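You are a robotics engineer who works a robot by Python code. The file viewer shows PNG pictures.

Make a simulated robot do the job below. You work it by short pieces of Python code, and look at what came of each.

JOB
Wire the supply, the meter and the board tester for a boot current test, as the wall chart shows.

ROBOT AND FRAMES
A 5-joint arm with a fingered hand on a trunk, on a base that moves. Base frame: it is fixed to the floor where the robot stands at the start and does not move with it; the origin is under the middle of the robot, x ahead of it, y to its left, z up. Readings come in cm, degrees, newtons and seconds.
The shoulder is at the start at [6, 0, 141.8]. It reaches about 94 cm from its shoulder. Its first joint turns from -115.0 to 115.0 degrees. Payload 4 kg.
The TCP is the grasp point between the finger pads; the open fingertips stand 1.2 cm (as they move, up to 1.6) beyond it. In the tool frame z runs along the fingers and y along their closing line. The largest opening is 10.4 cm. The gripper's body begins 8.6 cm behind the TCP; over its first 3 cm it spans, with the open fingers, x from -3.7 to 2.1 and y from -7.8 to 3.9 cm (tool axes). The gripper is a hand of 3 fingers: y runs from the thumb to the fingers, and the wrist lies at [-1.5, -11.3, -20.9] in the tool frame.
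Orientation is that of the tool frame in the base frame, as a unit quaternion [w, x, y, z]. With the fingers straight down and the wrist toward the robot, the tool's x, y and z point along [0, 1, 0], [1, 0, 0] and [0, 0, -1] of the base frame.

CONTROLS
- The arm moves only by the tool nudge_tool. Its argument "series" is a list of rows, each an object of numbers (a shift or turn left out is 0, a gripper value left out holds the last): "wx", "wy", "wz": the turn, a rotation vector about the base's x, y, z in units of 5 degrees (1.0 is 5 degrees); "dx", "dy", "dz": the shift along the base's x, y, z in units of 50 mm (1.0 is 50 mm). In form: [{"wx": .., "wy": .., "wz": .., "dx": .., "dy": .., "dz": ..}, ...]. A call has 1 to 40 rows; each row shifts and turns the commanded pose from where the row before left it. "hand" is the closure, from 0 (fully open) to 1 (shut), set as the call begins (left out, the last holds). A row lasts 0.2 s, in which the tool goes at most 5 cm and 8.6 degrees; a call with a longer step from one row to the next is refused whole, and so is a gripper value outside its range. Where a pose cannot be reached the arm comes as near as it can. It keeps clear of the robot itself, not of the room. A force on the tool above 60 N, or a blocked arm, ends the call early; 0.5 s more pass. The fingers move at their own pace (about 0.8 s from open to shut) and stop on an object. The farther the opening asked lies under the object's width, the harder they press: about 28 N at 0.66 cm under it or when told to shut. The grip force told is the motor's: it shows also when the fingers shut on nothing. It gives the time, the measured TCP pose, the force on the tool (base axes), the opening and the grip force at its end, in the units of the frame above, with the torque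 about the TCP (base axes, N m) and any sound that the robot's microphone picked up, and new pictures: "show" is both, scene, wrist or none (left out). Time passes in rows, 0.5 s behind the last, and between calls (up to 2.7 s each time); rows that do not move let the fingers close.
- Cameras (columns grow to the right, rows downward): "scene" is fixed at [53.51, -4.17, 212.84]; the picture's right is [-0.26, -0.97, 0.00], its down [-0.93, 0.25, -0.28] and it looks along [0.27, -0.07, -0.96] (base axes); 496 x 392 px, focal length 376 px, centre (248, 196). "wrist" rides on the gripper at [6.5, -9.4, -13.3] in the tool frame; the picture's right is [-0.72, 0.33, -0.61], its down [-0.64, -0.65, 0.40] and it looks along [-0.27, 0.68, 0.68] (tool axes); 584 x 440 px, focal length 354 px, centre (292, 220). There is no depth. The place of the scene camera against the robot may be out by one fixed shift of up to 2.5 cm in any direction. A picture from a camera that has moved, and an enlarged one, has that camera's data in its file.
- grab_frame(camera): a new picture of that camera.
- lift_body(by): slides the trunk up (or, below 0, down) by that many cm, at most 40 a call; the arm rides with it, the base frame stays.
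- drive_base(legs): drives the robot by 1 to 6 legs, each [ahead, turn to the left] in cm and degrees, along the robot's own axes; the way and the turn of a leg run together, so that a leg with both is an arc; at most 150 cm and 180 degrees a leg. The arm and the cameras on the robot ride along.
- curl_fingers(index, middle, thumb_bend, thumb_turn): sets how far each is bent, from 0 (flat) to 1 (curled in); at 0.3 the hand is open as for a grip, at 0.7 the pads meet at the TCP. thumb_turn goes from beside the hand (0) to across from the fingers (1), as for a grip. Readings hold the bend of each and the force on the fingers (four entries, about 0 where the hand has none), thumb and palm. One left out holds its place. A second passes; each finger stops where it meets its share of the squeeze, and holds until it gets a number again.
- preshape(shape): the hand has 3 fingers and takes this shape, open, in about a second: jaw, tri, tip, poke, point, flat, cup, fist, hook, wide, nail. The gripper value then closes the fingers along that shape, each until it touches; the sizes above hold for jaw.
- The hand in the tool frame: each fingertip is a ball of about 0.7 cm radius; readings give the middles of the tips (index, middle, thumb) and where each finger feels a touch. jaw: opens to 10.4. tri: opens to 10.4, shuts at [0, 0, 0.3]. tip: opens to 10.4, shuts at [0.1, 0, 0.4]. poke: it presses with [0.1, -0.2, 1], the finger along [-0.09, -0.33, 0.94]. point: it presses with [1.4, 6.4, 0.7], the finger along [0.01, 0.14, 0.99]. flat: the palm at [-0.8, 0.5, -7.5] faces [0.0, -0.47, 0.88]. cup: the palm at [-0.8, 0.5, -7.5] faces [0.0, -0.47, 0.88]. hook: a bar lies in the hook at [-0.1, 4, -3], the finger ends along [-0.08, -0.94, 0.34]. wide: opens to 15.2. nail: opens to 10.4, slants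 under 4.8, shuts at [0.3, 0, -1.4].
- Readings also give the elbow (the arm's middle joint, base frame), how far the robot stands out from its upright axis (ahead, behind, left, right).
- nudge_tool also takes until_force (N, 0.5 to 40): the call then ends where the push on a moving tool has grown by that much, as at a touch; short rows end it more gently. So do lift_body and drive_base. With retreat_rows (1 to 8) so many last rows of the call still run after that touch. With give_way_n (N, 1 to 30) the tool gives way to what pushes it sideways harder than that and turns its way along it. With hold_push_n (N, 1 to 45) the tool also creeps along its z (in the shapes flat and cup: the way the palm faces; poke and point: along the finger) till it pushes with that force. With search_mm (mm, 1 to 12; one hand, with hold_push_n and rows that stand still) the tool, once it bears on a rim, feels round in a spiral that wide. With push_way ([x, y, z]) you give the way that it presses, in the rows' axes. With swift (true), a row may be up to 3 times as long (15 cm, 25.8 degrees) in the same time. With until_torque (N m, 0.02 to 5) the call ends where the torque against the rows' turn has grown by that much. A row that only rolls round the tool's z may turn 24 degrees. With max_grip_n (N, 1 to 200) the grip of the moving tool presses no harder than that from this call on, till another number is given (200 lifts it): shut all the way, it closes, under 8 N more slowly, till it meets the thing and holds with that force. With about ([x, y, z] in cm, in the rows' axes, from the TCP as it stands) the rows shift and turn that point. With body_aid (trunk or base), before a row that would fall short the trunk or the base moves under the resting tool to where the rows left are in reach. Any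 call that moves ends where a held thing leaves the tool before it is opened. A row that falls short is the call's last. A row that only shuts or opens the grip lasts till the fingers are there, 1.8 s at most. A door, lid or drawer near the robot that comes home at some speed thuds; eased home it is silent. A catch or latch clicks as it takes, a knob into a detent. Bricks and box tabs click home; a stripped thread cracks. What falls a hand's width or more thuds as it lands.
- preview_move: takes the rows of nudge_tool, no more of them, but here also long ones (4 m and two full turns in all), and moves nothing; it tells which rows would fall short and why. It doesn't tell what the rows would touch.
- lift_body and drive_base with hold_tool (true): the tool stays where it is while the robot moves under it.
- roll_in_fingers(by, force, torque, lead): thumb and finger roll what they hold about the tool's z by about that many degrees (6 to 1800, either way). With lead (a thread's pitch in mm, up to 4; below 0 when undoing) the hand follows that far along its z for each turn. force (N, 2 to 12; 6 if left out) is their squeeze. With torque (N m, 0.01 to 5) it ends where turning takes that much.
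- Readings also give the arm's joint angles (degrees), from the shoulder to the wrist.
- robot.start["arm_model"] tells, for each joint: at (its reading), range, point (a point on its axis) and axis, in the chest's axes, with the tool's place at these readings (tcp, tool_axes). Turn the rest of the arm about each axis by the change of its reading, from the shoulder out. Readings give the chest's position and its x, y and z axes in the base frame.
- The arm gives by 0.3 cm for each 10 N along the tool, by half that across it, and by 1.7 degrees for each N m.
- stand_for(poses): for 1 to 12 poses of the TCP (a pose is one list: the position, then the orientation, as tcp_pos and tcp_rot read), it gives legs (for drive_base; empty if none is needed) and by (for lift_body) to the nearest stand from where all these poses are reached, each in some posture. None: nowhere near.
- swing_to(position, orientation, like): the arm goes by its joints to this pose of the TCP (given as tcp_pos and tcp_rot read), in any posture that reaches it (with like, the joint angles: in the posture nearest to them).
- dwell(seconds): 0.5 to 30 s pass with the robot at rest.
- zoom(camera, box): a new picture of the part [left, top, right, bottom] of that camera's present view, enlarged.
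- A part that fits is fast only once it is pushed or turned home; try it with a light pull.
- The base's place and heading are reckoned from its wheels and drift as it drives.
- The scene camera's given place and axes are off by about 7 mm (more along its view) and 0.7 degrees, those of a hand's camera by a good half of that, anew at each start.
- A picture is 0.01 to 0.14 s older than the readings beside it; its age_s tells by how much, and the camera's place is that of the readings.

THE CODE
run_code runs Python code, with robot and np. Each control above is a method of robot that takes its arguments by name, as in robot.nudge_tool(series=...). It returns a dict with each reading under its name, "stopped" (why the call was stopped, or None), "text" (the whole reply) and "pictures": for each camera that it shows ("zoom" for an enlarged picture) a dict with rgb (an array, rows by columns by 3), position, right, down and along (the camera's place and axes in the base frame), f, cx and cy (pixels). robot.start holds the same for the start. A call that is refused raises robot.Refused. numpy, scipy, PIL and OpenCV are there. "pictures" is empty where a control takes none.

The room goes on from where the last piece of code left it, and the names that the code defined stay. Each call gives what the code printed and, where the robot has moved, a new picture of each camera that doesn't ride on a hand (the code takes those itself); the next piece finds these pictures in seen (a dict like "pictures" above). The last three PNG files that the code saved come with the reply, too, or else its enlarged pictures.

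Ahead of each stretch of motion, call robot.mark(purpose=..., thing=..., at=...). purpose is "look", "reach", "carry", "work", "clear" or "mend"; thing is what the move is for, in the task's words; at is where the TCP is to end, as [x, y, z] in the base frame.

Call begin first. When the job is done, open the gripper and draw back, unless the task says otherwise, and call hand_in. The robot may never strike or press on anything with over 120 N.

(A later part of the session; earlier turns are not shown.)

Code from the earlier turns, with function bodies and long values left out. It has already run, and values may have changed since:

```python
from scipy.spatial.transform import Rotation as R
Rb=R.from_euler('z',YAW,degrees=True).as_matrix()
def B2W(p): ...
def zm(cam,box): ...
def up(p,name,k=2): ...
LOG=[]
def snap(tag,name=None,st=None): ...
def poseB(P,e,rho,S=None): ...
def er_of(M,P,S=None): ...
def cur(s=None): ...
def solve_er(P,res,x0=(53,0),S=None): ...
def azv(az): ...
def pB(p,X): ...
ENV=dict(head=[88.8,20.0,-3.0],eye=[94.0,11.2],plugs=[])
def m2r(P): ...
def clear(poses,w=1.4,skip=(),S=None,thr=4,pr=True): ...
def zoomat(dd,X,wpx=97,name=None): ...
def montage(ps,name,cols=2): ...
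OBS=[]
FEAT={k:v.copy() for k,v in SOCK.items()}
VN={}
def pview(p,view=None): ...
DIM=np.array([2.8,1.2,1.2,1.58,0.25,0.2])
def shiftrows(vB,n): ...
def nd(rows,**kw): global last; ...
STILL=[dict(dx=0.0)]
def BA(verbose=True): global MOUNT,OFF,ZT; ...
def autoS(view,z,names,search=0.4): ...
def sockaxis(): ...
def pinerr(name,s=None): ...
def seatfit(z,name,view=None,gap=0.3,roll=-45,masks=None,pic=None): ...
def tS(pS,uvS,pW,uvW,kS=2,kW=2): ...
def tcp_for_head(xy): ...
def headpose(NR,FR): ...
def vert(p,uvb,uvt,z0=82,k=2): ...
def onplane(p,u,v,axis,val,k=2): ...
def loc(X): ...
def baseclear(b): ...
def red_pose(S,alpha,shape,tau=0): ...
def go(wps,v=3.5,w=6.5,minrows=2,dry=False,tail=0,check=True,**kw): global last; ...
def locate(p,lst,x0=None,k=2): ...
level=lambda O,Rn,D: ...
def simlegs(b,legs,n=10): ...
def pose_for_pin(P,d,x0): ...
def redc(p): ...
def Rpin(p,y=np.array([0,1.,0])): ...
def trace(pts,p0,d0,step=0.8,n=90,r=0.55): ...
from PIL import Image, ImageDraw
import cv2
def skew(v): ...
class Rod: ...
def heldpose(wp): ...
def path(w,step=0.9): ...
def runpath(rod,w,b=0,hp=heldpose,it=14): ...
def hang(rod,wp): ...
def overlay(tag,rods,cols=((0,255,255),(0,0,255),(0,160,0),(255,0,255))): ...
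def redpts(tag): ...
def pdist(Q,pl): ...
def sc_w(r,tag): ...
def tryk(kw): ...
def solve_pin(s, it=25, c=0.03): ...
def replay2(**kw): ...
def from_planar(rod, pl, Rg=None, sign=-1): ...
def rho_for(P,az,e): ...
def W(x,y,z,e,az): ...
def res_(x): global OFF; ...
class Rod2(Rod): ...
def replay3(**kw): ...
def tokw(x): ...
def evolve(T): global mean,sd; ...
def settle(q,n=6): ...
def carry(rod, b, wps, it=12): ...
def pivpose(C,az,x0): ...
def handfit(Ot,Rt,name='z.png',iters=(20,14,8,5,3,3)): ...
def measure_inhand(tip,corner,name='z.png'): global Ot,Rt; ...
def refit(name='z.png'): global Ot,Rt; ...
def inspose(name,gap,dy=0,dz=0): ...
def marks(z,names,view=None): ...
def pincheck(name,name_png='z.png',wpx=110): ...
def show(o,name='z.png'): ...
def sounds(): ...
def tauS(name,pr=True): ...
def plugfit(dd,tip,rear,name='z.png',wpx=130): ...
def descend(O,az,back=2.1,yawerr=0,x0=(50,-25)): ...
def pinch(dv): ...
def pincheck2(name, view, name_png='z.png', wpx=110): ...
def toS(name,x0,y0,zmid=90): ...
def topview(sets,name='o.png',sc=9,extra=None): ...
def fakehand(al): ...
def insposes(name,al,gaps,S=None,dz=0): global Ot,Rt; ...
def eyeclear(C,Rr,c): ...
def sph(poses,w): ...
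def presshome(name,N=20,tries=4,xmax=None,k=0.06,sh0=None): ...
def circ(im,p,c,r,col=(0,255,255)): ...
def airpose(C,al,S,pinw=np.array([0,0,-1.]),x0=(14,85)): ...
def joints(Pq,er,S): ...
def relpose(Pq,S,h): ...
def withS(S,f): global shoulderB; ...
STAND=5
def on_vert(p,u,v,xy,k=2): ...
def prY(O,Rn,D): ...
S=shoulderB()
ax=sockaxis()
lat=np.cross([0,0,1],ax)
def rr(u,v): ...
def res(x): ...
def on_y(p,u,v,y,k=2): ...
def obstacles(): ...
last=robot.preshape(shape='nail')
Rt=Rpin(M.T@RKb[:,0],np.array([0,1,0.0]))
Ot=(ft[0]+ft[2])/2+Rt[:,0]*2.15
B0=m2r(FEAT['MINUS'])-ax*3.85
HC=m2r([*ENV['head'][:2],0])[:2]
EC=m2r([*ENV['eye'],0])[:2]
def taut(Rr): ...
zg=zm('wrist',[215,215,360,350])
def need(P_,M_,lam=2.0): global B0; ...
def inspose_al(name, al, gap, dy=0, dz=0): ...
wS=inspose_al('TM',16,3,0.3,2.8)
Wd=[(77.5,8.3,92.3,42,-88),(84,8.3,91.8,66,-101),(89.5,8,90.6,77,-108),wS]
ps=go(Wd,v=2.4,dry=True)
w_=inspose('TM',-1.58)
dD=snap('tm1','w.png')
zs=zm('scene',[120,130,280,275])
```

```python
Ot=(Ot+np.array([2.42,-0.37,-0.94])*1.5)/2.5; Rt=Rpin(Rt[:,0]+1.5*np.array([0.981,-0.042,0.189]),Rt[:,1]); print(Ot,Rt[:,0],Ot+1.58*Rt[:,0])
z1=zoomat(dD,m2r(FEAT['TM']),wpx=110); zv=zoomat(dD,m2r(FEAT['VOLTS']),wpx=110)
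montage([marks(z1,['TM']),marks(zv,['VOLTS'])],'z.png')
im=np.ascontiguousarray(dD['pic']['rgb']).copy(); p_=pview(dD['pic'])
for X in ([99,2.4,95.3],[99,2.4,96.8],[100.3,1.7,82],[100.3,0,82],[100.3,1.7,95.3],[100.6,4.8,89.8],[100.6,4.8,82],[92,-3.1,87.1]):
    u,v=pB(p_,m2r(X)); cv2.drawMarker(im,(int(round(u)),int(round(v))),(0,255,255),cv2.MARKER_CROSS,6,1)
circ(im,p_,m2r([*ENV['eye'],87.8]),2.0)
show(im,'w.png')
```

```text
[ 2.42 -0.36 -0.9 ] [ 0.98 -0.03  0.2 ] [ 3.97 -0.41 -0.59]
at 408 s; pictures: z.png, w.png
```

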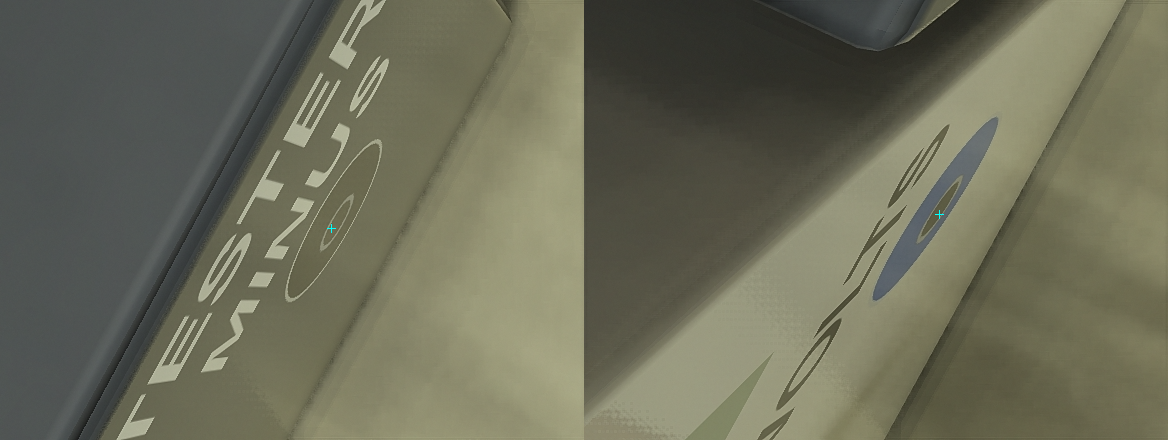

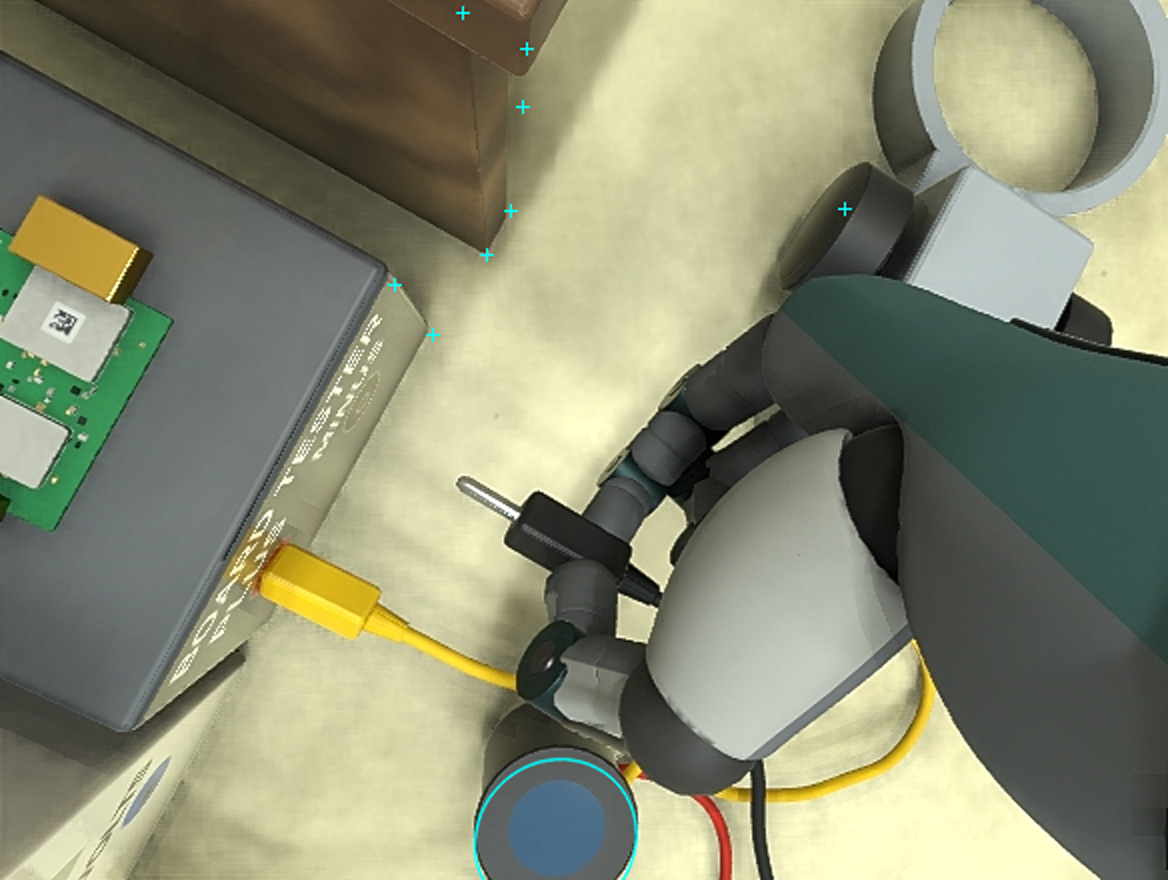

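```python
OBS.append(('tm1',STAND,'TM',z1,np.array([333.8,221.5]),0.7)); OBS.append(('tm1',STAND,'VOLTS',zv,np.array([352,209.]),0.7))
BA(); ax=sockaxis(); lat=np.cross([0,0,1],ax); AXW=list(Rb@ax); print(VN['tm1'])
ENV['eye']=[91.2,14.5]
AL=15.0
Wi=[inspose_al('TM',AL,1.4,0,0.8),inspose_al('TM',AL,0.55)]; print(np.round(Wi,2))
ps=go(Wi,v=0.9,dry=True); clear(ps,0.5,thr=3)
w_=np.array(inspose_al('TM',AL,-1.95)); clear([(w_[:3],poseB(w_[:3],*w_[3:]))],0.5,thr=3); print(joints(w_[:3],w_[3:],S))
go(Wi,v=0.9,tail=2)
e_=pinerr('TM'); zc=pincheck2('TM','tm2','z.png'); up(LOG[-1]['pic'],'w.png')
```

```text
rms 0.32 bad []
mount [ 0.25 -0.32 -0.33  0.34  0.13  0.15] sd [0.04 0.04 0.04 0.05 0.06 0.08]
stand [-0.76 -0.55 -0.15]
{'AMPS': [99.85, 25.85, 86.13], 'COM': [99.85, 22.06, 86.13], 'EARTH': [99.86, 35.45, 86.13], 'MINUS': [99.85, 39.25, 86.13], 'PLUS': [99.87, 31.65, 86.13], 'TM': [99.89, 7.03, 86.13], 'TP': [99.89, 11.85, 86.13], 'VOLTS': [99.87, 18.25, 86.13]} table z 81.95
max view noise [0.06 0.07 0.04 0.13 0.14 0.11]
[ 0.01  0.03 -0.03 -0.    0.01  0.09]
[[  94.8     7.83   85.53   79.27 -109.02]
 [  95.65    7.83   84.73   79.27 -108.91]]
7 every row is in reach
clear {'table': (1.9, 'index', 6), 'holder': (1.3, 'body', 5), 'plug12.4': (1.8, 'thumb', 6)} n 7
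clear {'table': (1.9, 'index', 0), 'tester': (0.9, 'index', 0), 'shelf': (1.0, 'body', 0), 'legL': (1.0, 'index', 0), 'poster': (2.7, 'body', 0), 'plug12.4': (1.8, 'thumb', 0)} n 1
r 63.1 D 66.7 q2 85 fore -35 q6 44
t 410.2 stop None P [95.9   7.97 84.77] er [  79.  -108.9] F [ 0.35 -0.24 -0.8 ] T [-0.02 -0.01  0.  ] w 0.38 g 28.3 q [6.7, 80.6, 0.0, 56.7, 0.0, 31.7, 108.8] Sz 129.07
   err [0.25 0.13 0.04] [ 0.01 -0.32  0.13]
    mean force: [0.04, 0.24, -0.49] | finger forces: [26.3, 0.0, 0.0, 0.0, 26.3, 0.0] | touch: [[0.42, 0.46, -1.3], -, [0.33, -0.78, -1.49]] | joints allow a turn about the tool's z of: [0.0, -10.0]
pin: depth -0.30 lat 0.14 up 0.06 | axis lat -2.2 up 2.9
at 410 s; pictures: scene, z.png, w.png
```

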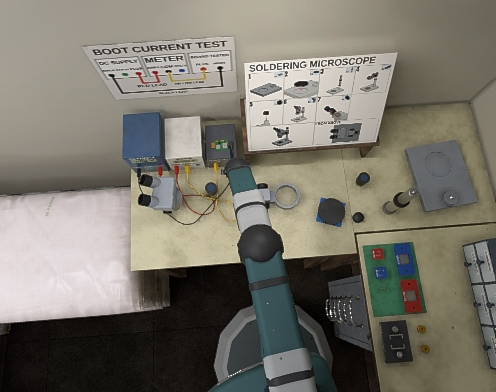

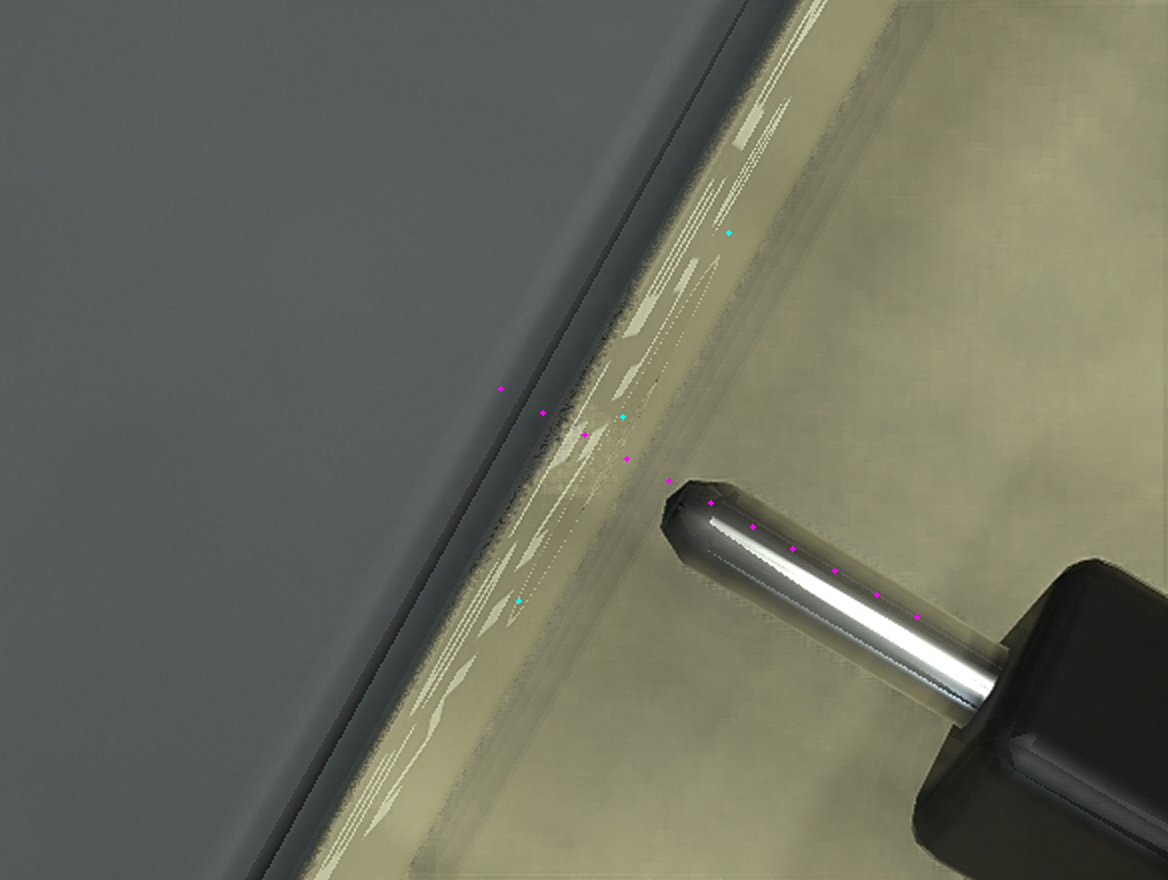

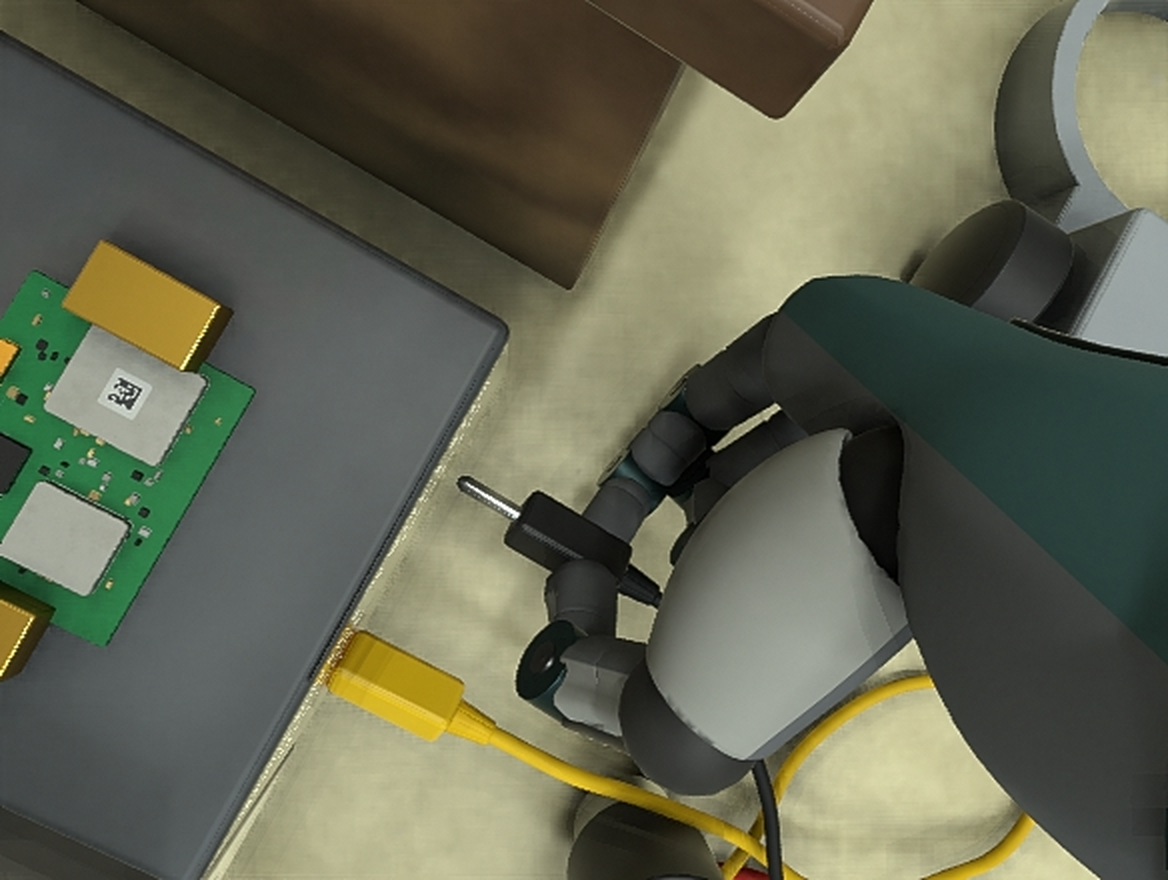

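```python
robot.mark(purpose='work',thing='black lead plug into board tester MINUS',at=list(B2W(np.array(inspose_al('TM',AL,-1.58)[:3]))))
nd(shiftrows(-lat*0.14+np.array([0,0,-0.05]),2)+STILL+shiftrows(ax*0.6,3)+shiftrows(ax*0.5-lat*0.08+np.array([0,0,0.1]),3),until_force=6.5)
e_=pinerr('TM'); tauS('TM'); zc=pincheck2('TM','tm3','z.png')
```

```text
t 412.4 stop None P [96.81  7.6  84.84] er [  79.  -108.5] F [-5.25  1.97  1.  ] T [ 0.02 -0.14  0.03] w 0.38 g 27.7 q [7.1, 82.5, 0.0, 52.5, 0.0, 34.0, 108.5] Sz 129.06
    finger forces: [27.8, 0.0, 0.0, 0.1, 28.2, 0.1] | touch: [[0.4, 0.37, -1.28], -, [0.31, -0.85, -1.41]] | joints allow a turn about the tool's z of: [0.0, -10.0]
pin: depth 0.61 lat -0.23 up 0.13 | axis lat -2.3 up 2.8
F [-5.3  2.   1. ] moment at socket [ 4.7 -3.6 -1. ] want dF(lat,up) [-0.3  1. ]
at 412 s; pictures: scene, z.png
```

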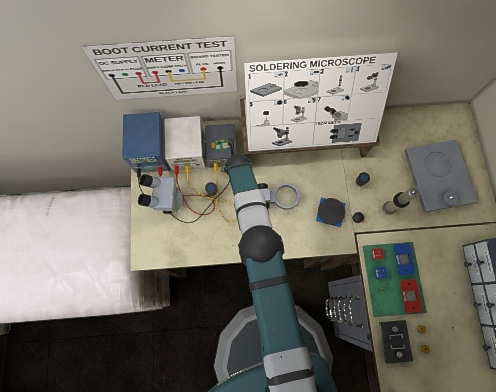

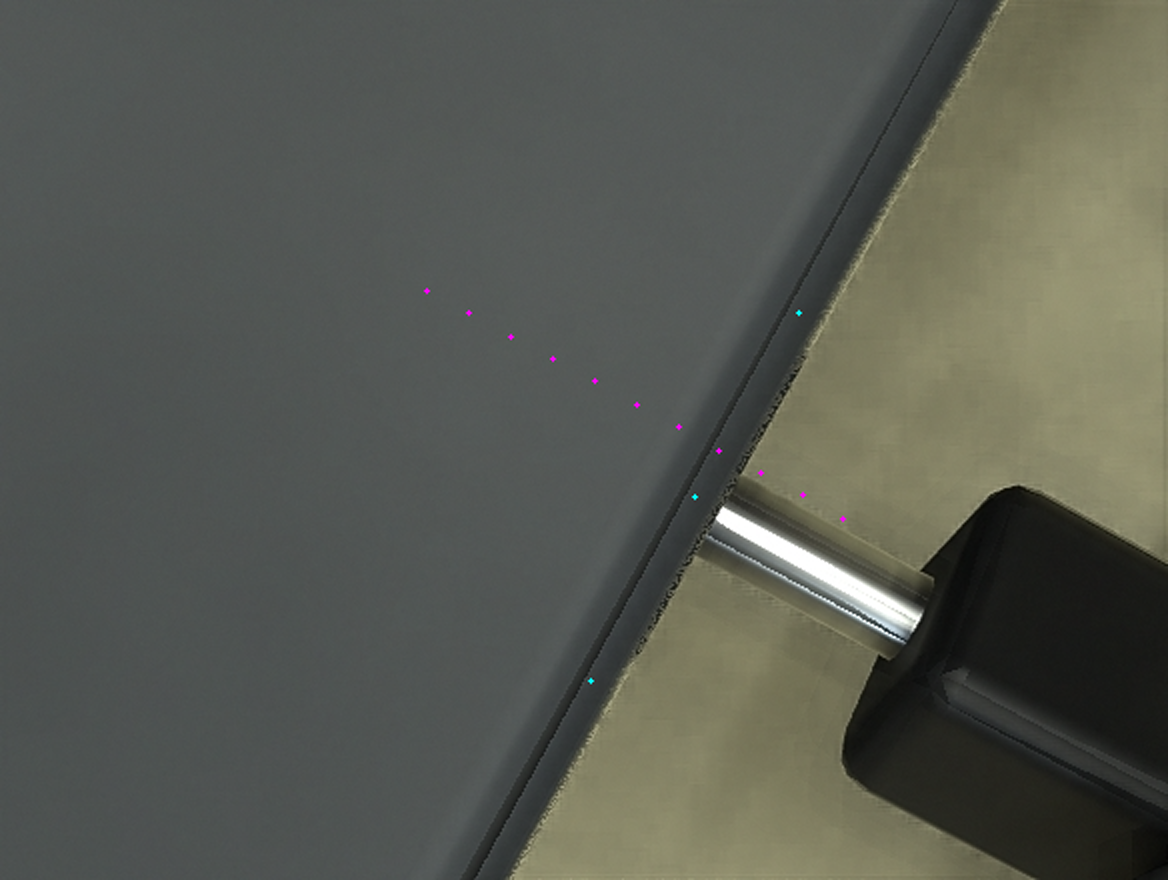

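```python
nd(STILL*3,hand=1,max_grip_n=32)
ok=presshome('TM',N=20,tries=3,xmax=98.5,sh0=lat*0.22+np.array([0,0,0.18]))
e_=pinerr('TM'); print(ok, last['fingertips']); zg=zm('wrist',[215,215,360,350]); up(zg,'g.png')
```

```text
t 413.0 stop None P [96.82  7.59 84.85] er [  79.  -108.5] F [-6.3   1.06  0.4 ] T [-0.01 -0.1   0.01] w 0.38 g 27.8 q [7.1, 82.5, 0.0, 52.5, 0.0, 34.0, 108.5] Sz 129.07
    mean force: [-5.49, 2.24, 1.12] | finger forces: [28.1, 0.1, 0.0, 0.1, 28.0, 0.0] | touch: [[0.42, 0.37, -1.32], -, [0.29, -0.85, -1.33]] | joints allow a turn about the tool's z of: [0.0, -10.0]
t 413.4 stop None P [96.83  7.59 84.85] er [  79.  -108.5] F [-5.67  1.48  0.5 ] T [-0.01 -0.06 -0.01] w 0.38 g 28.3 q [7.1, 82.5, 0.0, 52.5, 0.0, 34.0, 108.5] Sz 129.07
    finger forces: [28.0, 0.0, 0.1, 0.0, 27.9, 0.0] | touch: [[0.42, 0.43, -1.33], -, [0.36, -0.85, -1.4]] | out of reach, approached as far as the arm can: row 1 (row 1: the arm can't take that pose from this posture; short by 0.0 cm and 0.0 degrees) | joints allow a turn about the tool's z of: [0.0, -10.0]
F [-5.7  1.5  0.5] moment at socket [ 1.3  2.8 -3. ] want dF(lat,up) [-0.9 -0.8]
t 413.8 stop None P [96.83  7.59 84.85] er [  79.  -108.5] F [-6.97  1.34  1.1 ] T [-0.04 -0.07 -0.03] w 0.38 g 28.1 q [7.1, 82.5, 0.0, 52.5, 0.0, 34.0, 108.5] Sz 129.07
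    finger forces: [28.0, 0.1, 0.0, 0.0, 27.9, 0.1] | touch: [[0.45, 0.43, -1.29], -, [0.34, -0.83, -1.36]] | out of reach, approached as far as the arm can: row 1 (row 1: the arm can't take that pose from this posture; short by 0.0 cm and 0.0 degrees) | joints allow a turn about the tool's z of: [0.0, -10.0]
F [-7.   1.3  1.1] moment at socket [-1.5  6.  -3.8] want dF(lat,up) [-1.1 -1.7]
t 414.2 stop None P [96.83  7.59 84.85] er [  79.  -108.5] F [-5.42  1.22  0.8 ] T [-0.02 -0.09 -0.02] w 0.38 g 27.6 q [7.1, 82.5, 0.0, 52.5, 0.0, 34.0, 108.5] Sz 129.07
    finger forces: [28.1, 0.0, 0.0, 0.1, 28.0, 0.0] | touch: [[0.42, 0.38, -1.33], -, [0.29, -0.81, -1.41]] | out of reach, approached as far as the arm can: row 1 (row 1: the arm can't take that pose from this posture; short by 0.1 cm and 0.0 degrees) | joints allow a turn about the tool's z of: [0.0, -10.0]
F [-5.4  1.2  0.8] moment at socket [-0.4  1.2 -3.3] want dF(lat,up) [-0.9 -0.3]
pin: depth 0.62 lat -0.24 up 0.14 | axis lat -2.3 up 2.8
False [[0.34, 0.71, -1.36], [-0.94, -0.18, -5.88], [0.25, -1.33, -1.45]]
at 414 s; pictures: scene, g.png
```

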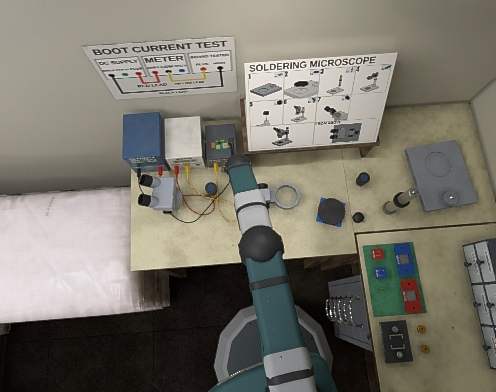

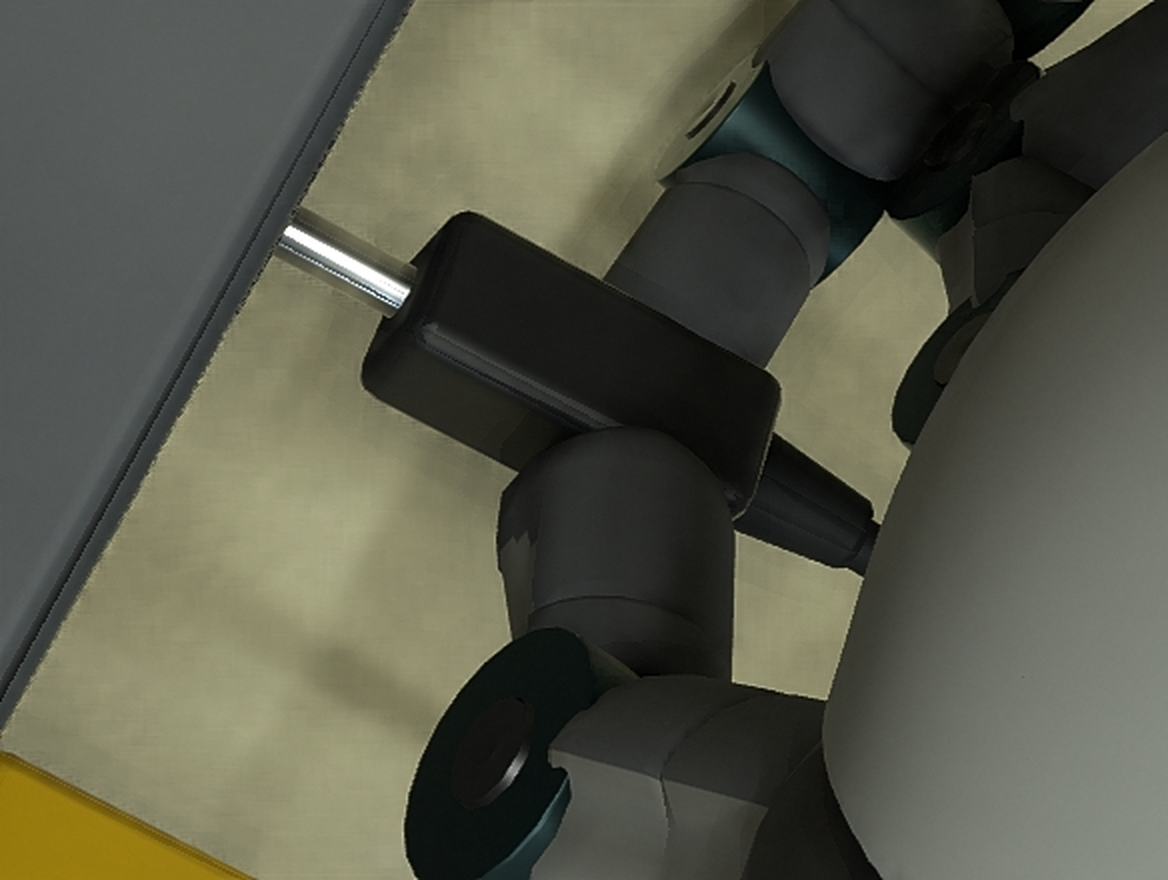

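```python
print(last['text'])
print(STILL, shiftrows(ax*0.1,1))
for nm,rows in (('still',STILL*2),('fwd',shiftrows(ax*1.6,4)),('fwd+',shiftrows(ax*1.6+lat*0.22+np.array([0,0,0.18]),4)),('left',shiftrows(lat*0.22,2)),('right',shiftrows(-lat*0.22,2)),('wz+',[dict(wz=0.05)]),('wz-',[dict(wz=-0.05)])):
    print(nm,robot.preview_move(series=rows)['text'].split('\n')[0][:300])
P,M=cur(); e0,r0=er_of(M,P); print('off manifold',R.from_matrix(poseB(P,e0,r0)@M.T).as_rotvec(degrees=True))
```

```text
time_s: 414.2
tcp_pos: [96.57, -10.35, 84.85]
tcp_rot: [-0.322, 0.923, -0.146, 0.149]
wrist_force: [-5.1, 2.2, 0.8]
ft_torque: [-0.04, -0.08, -0.02]
gripper_width: 0.38
grip_force: 27.6
shape: nail
bend: [0.75, 1.0, 0.5, 1.0]
finger forces: [28.1, 0.0, 0.0, 0.1, 28.0, 0.0]
fingertips: [[0.34, 0.71, -1.36], [-0.94, -0.18, -5.88], [0.25, -1.33, -1.45]]
touch: [[0.42, 0.38, -1.33], -, [0.29, -0.81, -1.41]]
joint angles: [7.1, 82.5, 0.0, 52.5, 0.0, 34.0, 108.5]
elbow: [61.83, -11.4, 130.02]
out of reach, approached as far as the arm can: row 1 (row 1: the arm can't take that pose from this posture; short by 0.1 cm and 0.0 degrees)
joints allow a turn about the tool's z of: [0.0, -10.0]
trunk travel left (down, up): [-80.4, 18.6]
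robot x, y, heading: [21.81, -10.09, 4.0]
stands out: [78.6, 28.6, 32.6, 32.6]
chest position: [21.72, -10.03, 129.07]
chest axes: [[0.9974, 0.0716, 0.0005], [-0.0716, 0.9974, -0.0003], [-0.0005, 0.0003, 1.0]]
[{'dx': 0.0}] [{'dx': 0.019663372700133668, 'dy': -0.0036540079441126057, 'dz': 0.0}]
still every row is in reach
fwd every row is in reach
fwd+ every row is in reach
left every row is in reach
right every row is in reach
wz+ every row is in reach
wz- every row is in reach
off manifold [ 0.05  0.01 -0.01]
at 414 s; pictures: scene
```

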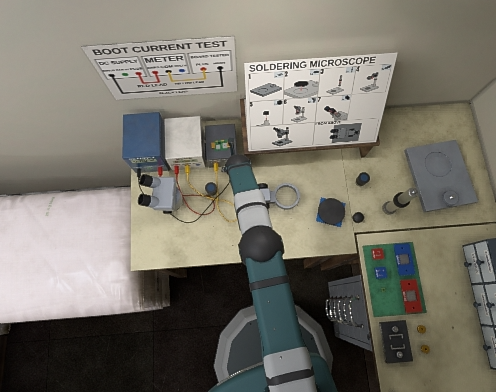

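```python
nd(shiftrows(ax*0.3+lat*0.2+np.array([0,0,0.15]),2)+shiftrows(ax*0.7,4)+STILL*2,until_force=15)
e_=pinerr('TM'); F,t,dF=tauS('TM'); zg=zm('wrist',[215,215,360,350]); up(zg,'g.png')
```

```text
t 416.0 stop None P [97.52  7.63 84.92] er [  79.2 -108.7] F [-18.37  -1.3    1.6 ] T [ 0.05 -0.15 -0.2 ] w 0.44 g 28.2 q [7.1, 84.1, 0.0, 48.9, 0.0, 36.3, 108.7] Sz 129.13
    mean force: [-17.06, 2.07, 1.66] | finger forces: [29.3, 0.0, 0.0, 0.0, 28.1, 0.0] | touch: [[0.42, 0.42, -1.29], -, [0.13, -0.78, -1.37]] | joints allow a turn about the tool's z of: [0.0, -10.0]
pin: depth 1.32 lat -0.22 up 0.19 | axis lat -2.5 up 2.7
F [-18.4  -1.3   1.6] moment at socket [ 4.3 11.5 -5.3] want dF(lat,up) [-1.9 -4.1]
at 416 s; pictures: scene, g.png
```

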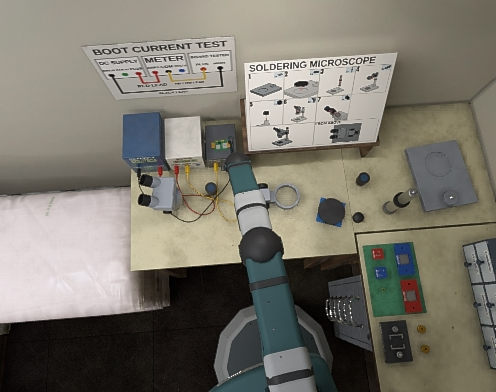

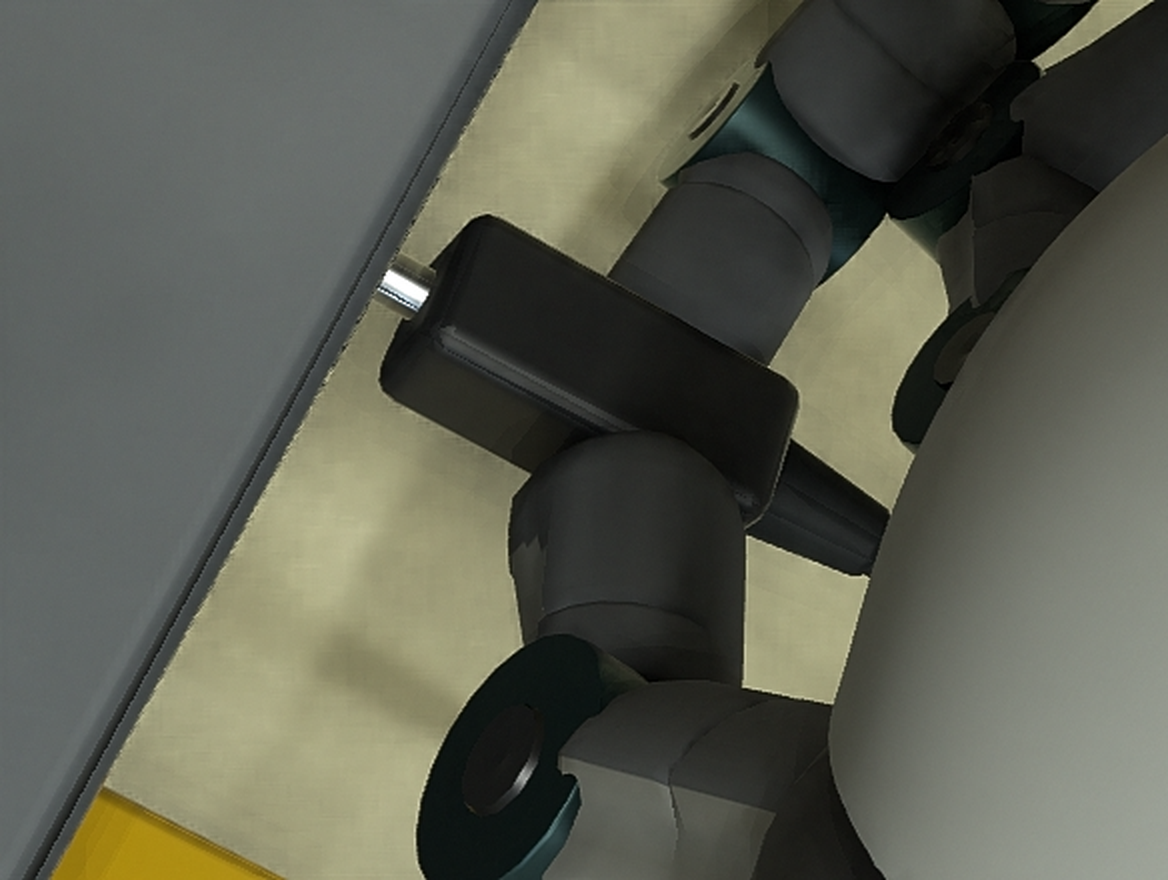

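```python
sh=lat*0.2+np.array([0,0,0.2])
nd(shiftrows(sh,2)+STILL*4,hold_push_n=20,push_way=AXW)
if 'out of reach' in last['text']:
    nd(shiftrows(sh+ax*0.25,2)+shiftrows(ax*0.3,2)+STILL*2,until_force=8)
e_=pinerr('TM'); F,t,dF=tauS('TM'); zg=zm('wrist',[215,215,360,350]); up(zg,'g.png')
```

```text
t 416.4 stop None P [97.53  7.63 84.93] er [  79.2 -108.7] F [-17.95  -1.94   0.8 ] T [-0.   -0.15 -0.15] w 0.43 g 28.3 q [7.1, 84.1, 0.0, 48.9, 0.0, 36.3, 108.7] Sz 129.13
    finger forces: [28.3, 0.0, 0.0, 0.1, 27.5, 0.0] | touch: [[0.4, 0.39, -1.28], -, [0.02, -0.83, -1.39]] | out of reach, approached as far as the arm can: row 1 (row 1: the arm can't take that pose from this posture; short by 0.1 cm and 0.0 degrees) | joints allow a turn about the tool's z of: [0.0, -10.0]
t 417.8 stop None P [98.07  7.83 84.98] er [  79.3 -108.9] F [-15.95  -6.65  -0.6 ] T [ 0.07 -0.11 -0.2 ] w 0.36 g 28.0 q [7.0, 85.3, 0.0, 46.0, 0.0, 38.1, 108.9] Sz 129.13
    mean force: [-15.93, -2.69, -0.47] | finger forces: [33.2, 0.1, 0.0, 0.0, 27.5, 0.1] | touch: [[0.36, 0.5, -1.27], -, [0.06, -0.69, -1.34]] | joints allow a turn about the tool's z of: [0.0, -10.0] | heard: snap
pin: depth 1.87 lat -0.02 up 0.24 | axis lat -2.5 up 2.5
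F [-15.9  -6.6  -0.6] moment at socket [-1.   6.2  7.9] want dF(lat,up) [ 3.5 -2.7]
at 418 s; pictures: scene, g.png
```

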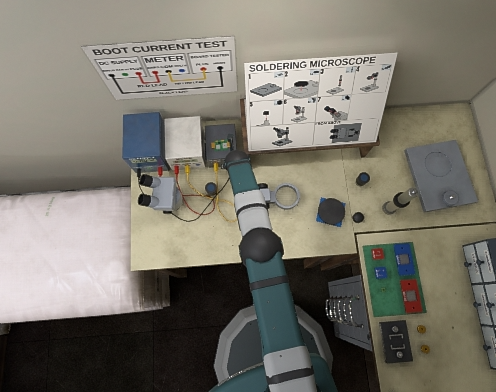

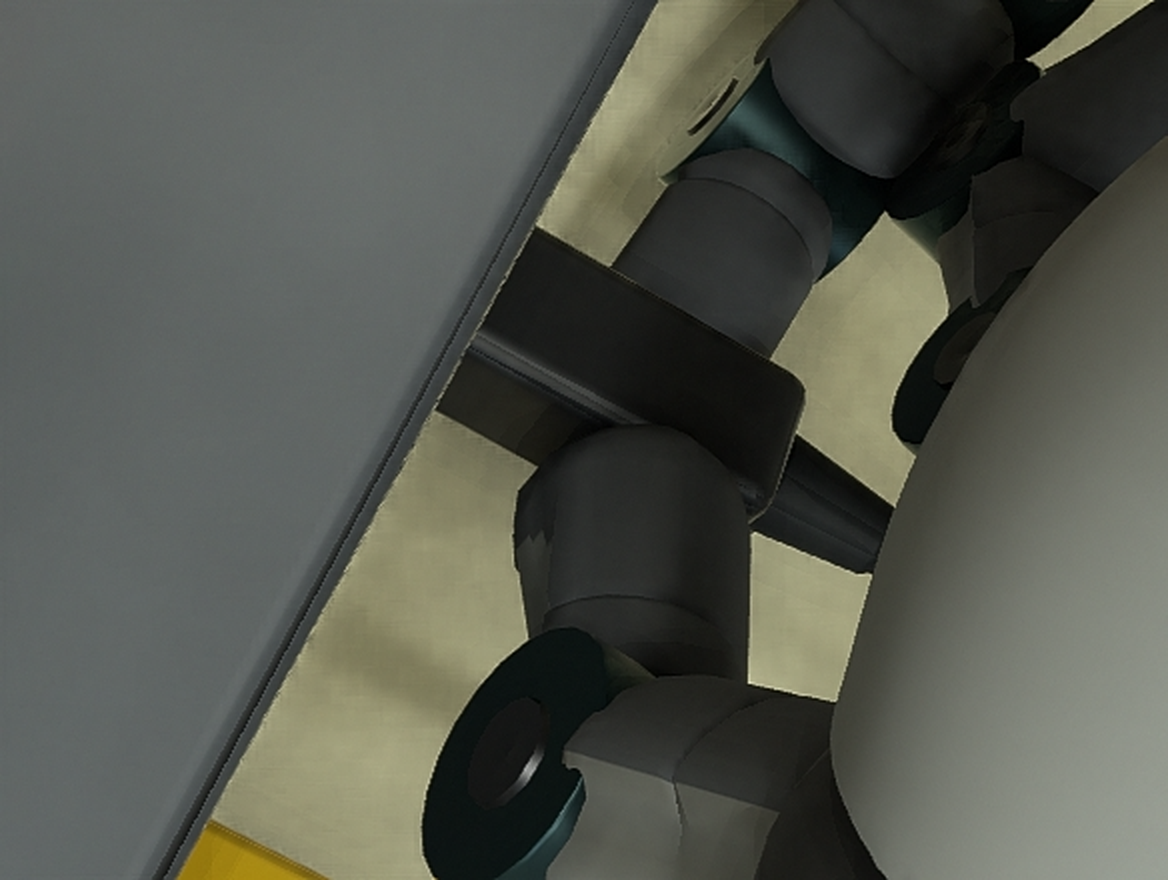

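```python
nd(shiftrows(-ax*1.05-lat*0.18-np.array([0,0,0.1]),2)+STILL*3); e_=pinerr('TM')
zg=zm('wrist',[215,215,360,350]); up(zg,'g.png')
ENV['plugs']=[39.8,32.2,26.4,22.6,12.4,7.6]
P,M=cur(); e0,r0=er_of(M,P); print(M.round(2))
Wr=[(*(P-M[:,2]*2.6-ax*0.6),e0,r0),(92.5,7,93,68,-104),(80,11,97,42,-92),(68,12,103,30,-80)]
ps=go(Wr,v=2.6,dry=True); clear(ps,2.3,thr=4)
for P_,M_ in ps[:5]: print(P_.round(1),{k:v[:2] for k,v in clear([(P_,M_)],2.3,thr=2,pr=False).items()})
```

```text
t 418.9 stop None P [97.69  7.82 84.89] er [  79.1 -108.9] F [ 5.2  -6.05 -1.4 ] T [0.09 0.12 0.02] w 0.31 g 28.1 q [6.9, 83.7, 0.0, 49.2, 0.0, 36.1, 108.8] Sz 129.03
    mean force: [2.75, -6.06, -1.06] | finger forces: [34.8, 0.0, 0.1, 0.0, 25.7, 0.1] | touch: [[0.43, 0.46, -1.19], -, [0.32, -0.77, -1.33]] | joints allow a turn about the tool's z of: [0.0, -10.0]
pin: depth 1.48 lat -0.03 up 0.17 | axis lat -2.5 up 2.8
[[ 0.96 -0.04  0.26]
 [-0.2  -0.77  0.61]
 [ 0.18 -0.64 -0.75]]
17 would fall short: row 16, 17 (row 16: joint 3 at its end (1 is at the shoulder); short by 0.8 cm and 1.0 degrees; no clear posture reaches the last pose from here; it does with the base 10.0 cm ahead and 0.0 to the left and the trunk moved by 15.0; with body_aid the robot looks for a place from which the rows are in reach)
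clear {'table': (2.5, 'index', 0), 'tester': (1.7, 'thumb', 0), 'shelf': (1.7, 'body', 0), 'legL': (1.8, 'index', 0), 'poster': (2.9, 'body', 0), 'holder': (3.0, 'body', 0), 'plug12.4': (2.4, 'thumb', 0), 'plug7.6': (0.1, 'thumb', 0)} n 17
[97.4  7.2 85.4] {'tester': (1.7, 'thumb'), 'shelf': (1.7, 'body'), 'legL': (1.8, 'index'), 'plug7.6': (0.1, 'thumb')}
[96.6  6.3 86.5] {'plug7.6': (1.2, 'thumb')}
[95.4  6.3 88.7] {}
[94.2  6.6 90.9] {}
[92.7  7.  92.8] {}
at 419 s; pictures: scene, g.png
```

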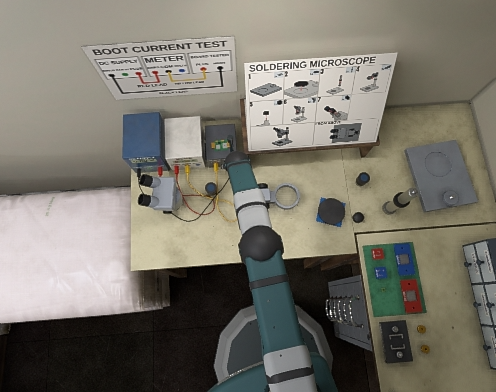

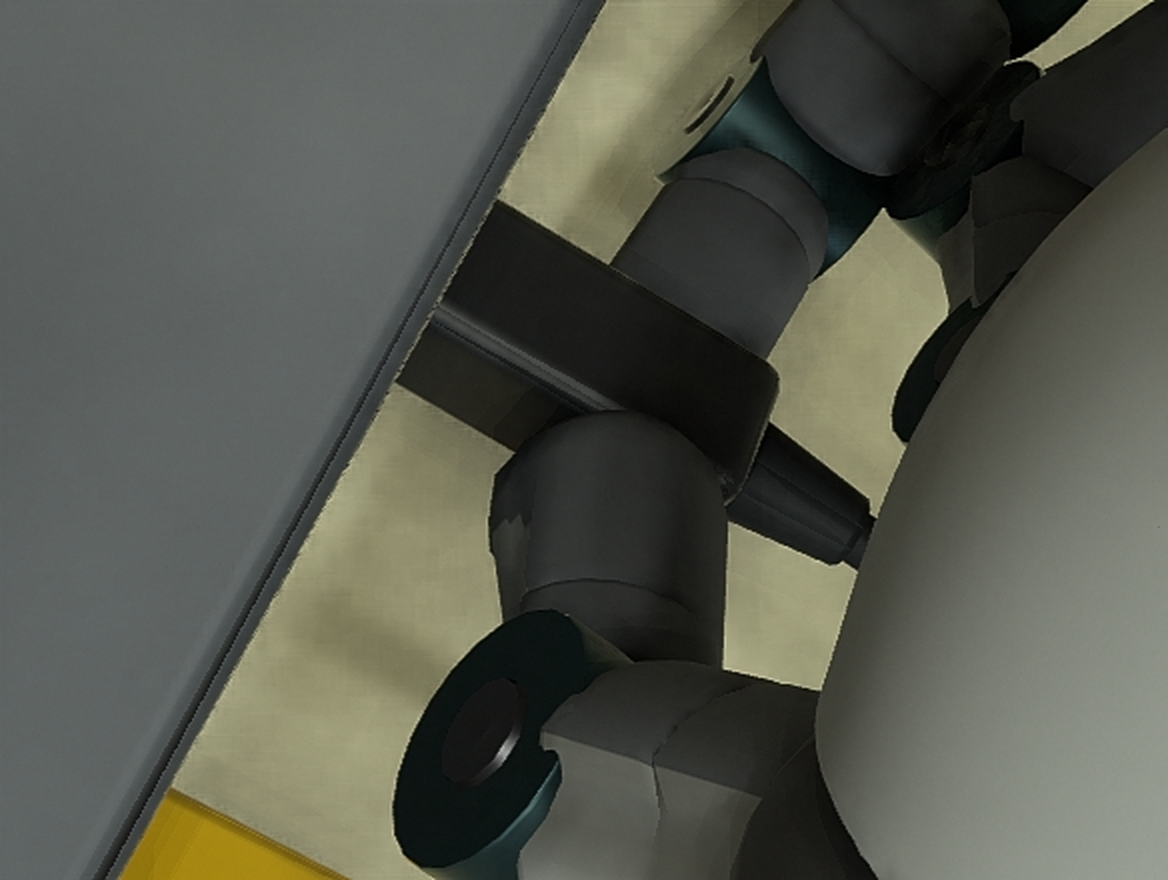

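```python
robot.mark(purpose='clear',thing='black lead plug in board tester MINUS',at=list(B2W(np.array([72,11,99.]))))
nd(STILL,hand=0.78)
P,M=cur(); e0,r0=er_of(M,P)
Wr=[(*(P-M[:,2]*2.6-ax*0.5),e0,r0),(92.5,7,92.5,68,-104),(85,10,94.5,48,-95)]
ps=go(Wr,v=2.4,dry=True); clear(ps,2.3,thr=3)
go(Wr,v=2.4)
dZ=snap('fin1','w.png'); zs=zm('scene',[120,130,280,275]); up(zs,'z.png')
```

```text
t 420.6 stop None P [97.66  7.99 85.13] er [  79.  -108.6] F [ 0.09 -1.   -0.6 ] T [-0.01 -0.    0.01] w 2.51 g 0.1 q [6.9, 83.7, 0.0, 49.2, 0.0, 36.1, 108.6] Sz 129.03
    mean force: [0.68, -1.66, -0.49] | finger forces: [0.0, 0.1, 0.0, 0.0, 0.1, 0.0] | joints allow a turn about the tool's z of: [0.0, -10.0]
10 every row is in reach
clear {'table': (2.7, 'index', 0), 'tester': (1.7, 'thumb', 0), 'shelf': (1.6, 'body', 0), 'legL': (1.8, 'index', 0), 'poster': (2.9, 'body', 0), 'plug12.4': (2.3, 'thumb', 0), 'plug7.6': (0.3, 'thumb', 0)} n 10
t 423.0 stop None P [84.83  9.98 94.34] er [ 48.3 -95.3] F [-0.12 -0.43 -0.8 ] T [ 0.02 -0.02  0.01] w 2.47 g 0.0 q [3.6, 56.2, 0.0, 113.1, 0.0, -31.1, 95.3] Sz 129.03
   err [-0.17 -0.02 -0.16] [ 0.13  0.31 -0.23]
    finger forces: [0.1, 0.0, 0.0, 0.0, 0.1, 0.0] | joints allow a turn about the tool's z of: [0.0, 0.0]
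at 423 s; pictures: scene, w.png, z.png
```

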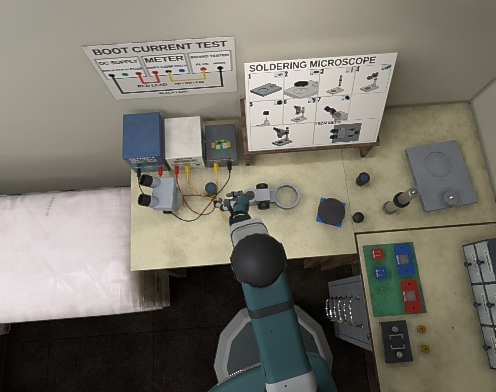

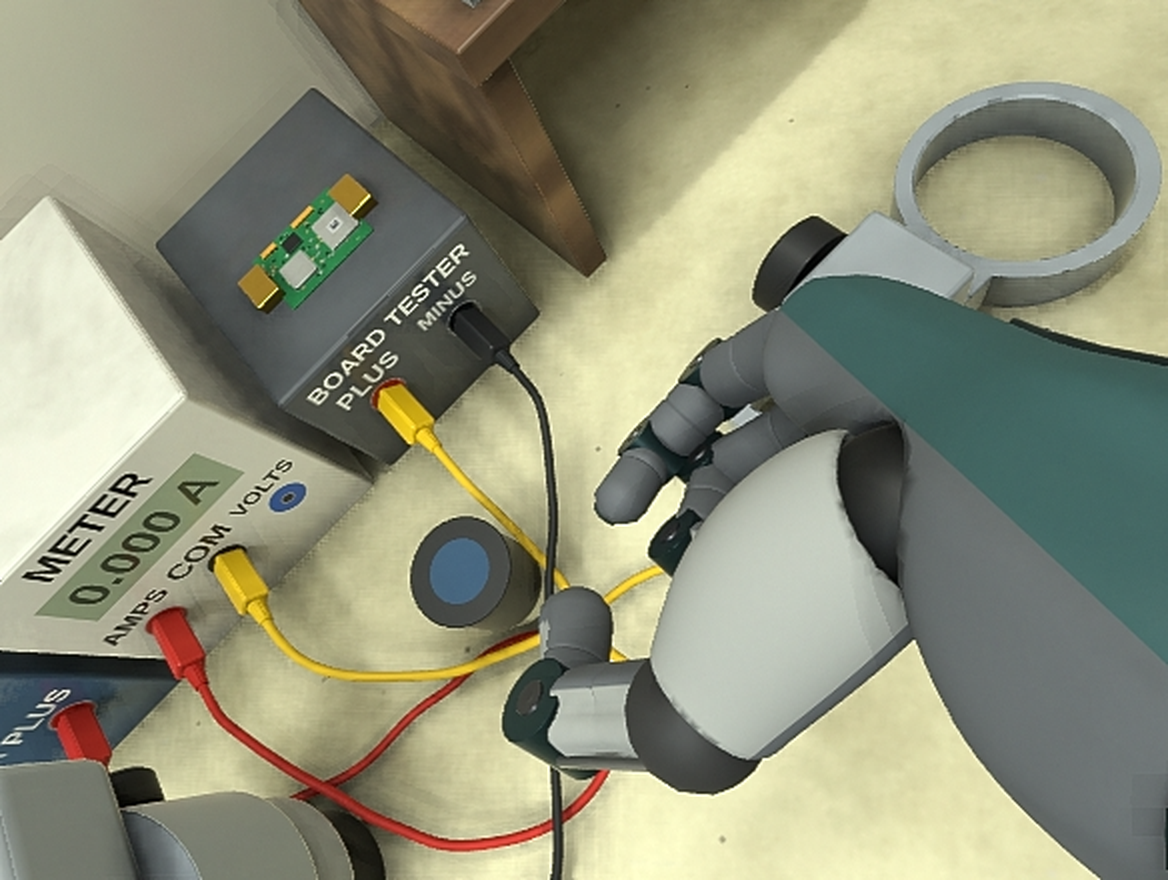

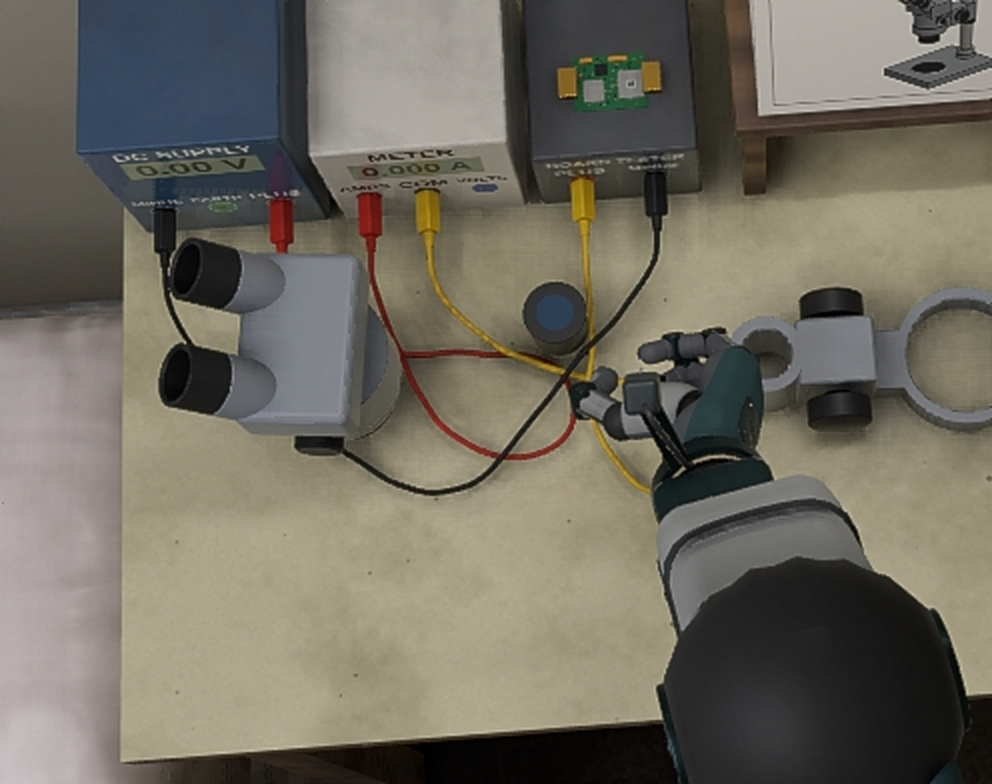

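```python
zq2=zoomat(dZ,m2r(FEAT['VOLTS']),wpx=110); autoS('fin1',zq2,['VOLTS'],search=0.3); BA(verbose=False)
ims=[]
for n,roll in (('TM',42),('TP',41),('COM',50),('AMPS',50)):
    zt=zoomat(dZ,m2r(FEAT[n])-ax*1.5,wpx=97)
    zb=dict(zt); zb['rgb']=(255*(zt['rgb']/255.)**0.6).astype(np.uint8)
    o=seatfit(zb,n,'fin1',0.05,roll); ims.append(o[2])
montage(ims,'z.png')
zc=zm('scene',[78,30,242,105]); up(zc,'c.png')
zp=zm('scene',[130,152,245,190]); up(zp,'p.png')
```

```text
fin1 VOLTS [324.12 225.28] 466 [ 0.08 -0.07]
fit n 118 med 0.21 inl 0.99 sd [0.01 0.   0.01 1.04 0.36 0.31]
TM gap 0.00 O [99.89  7.09 86.14] ypr [-1.33 -1.56 39.72]
fit n 123 med 0.59 inl 0.95 sd [0.02 0.   0.01 1.6  0.51 0.45]
TP gap 0.05 O [99.84 11.87 86.14] ypr [-0.52  0.48 52.65]
fit n 122 med 0.17 inl 0.98 sd [0.01 0.01 0.01 0.5  0.53 0.24]
COM gap -0.04 O [99.88 22.06 86.13] ypr [-0.25 -0.95 54.37]
fit n 121 med 0.18 inl 0.99 sd [0.01 0.01 0.01 0.31 0.68 0.18]
AMPS gap -0.06 O [99.9  25.86 86.13] ypr [-0.07 -0.73 50.14]
at 423 s; pictures: z.png, c.png, p.png
```

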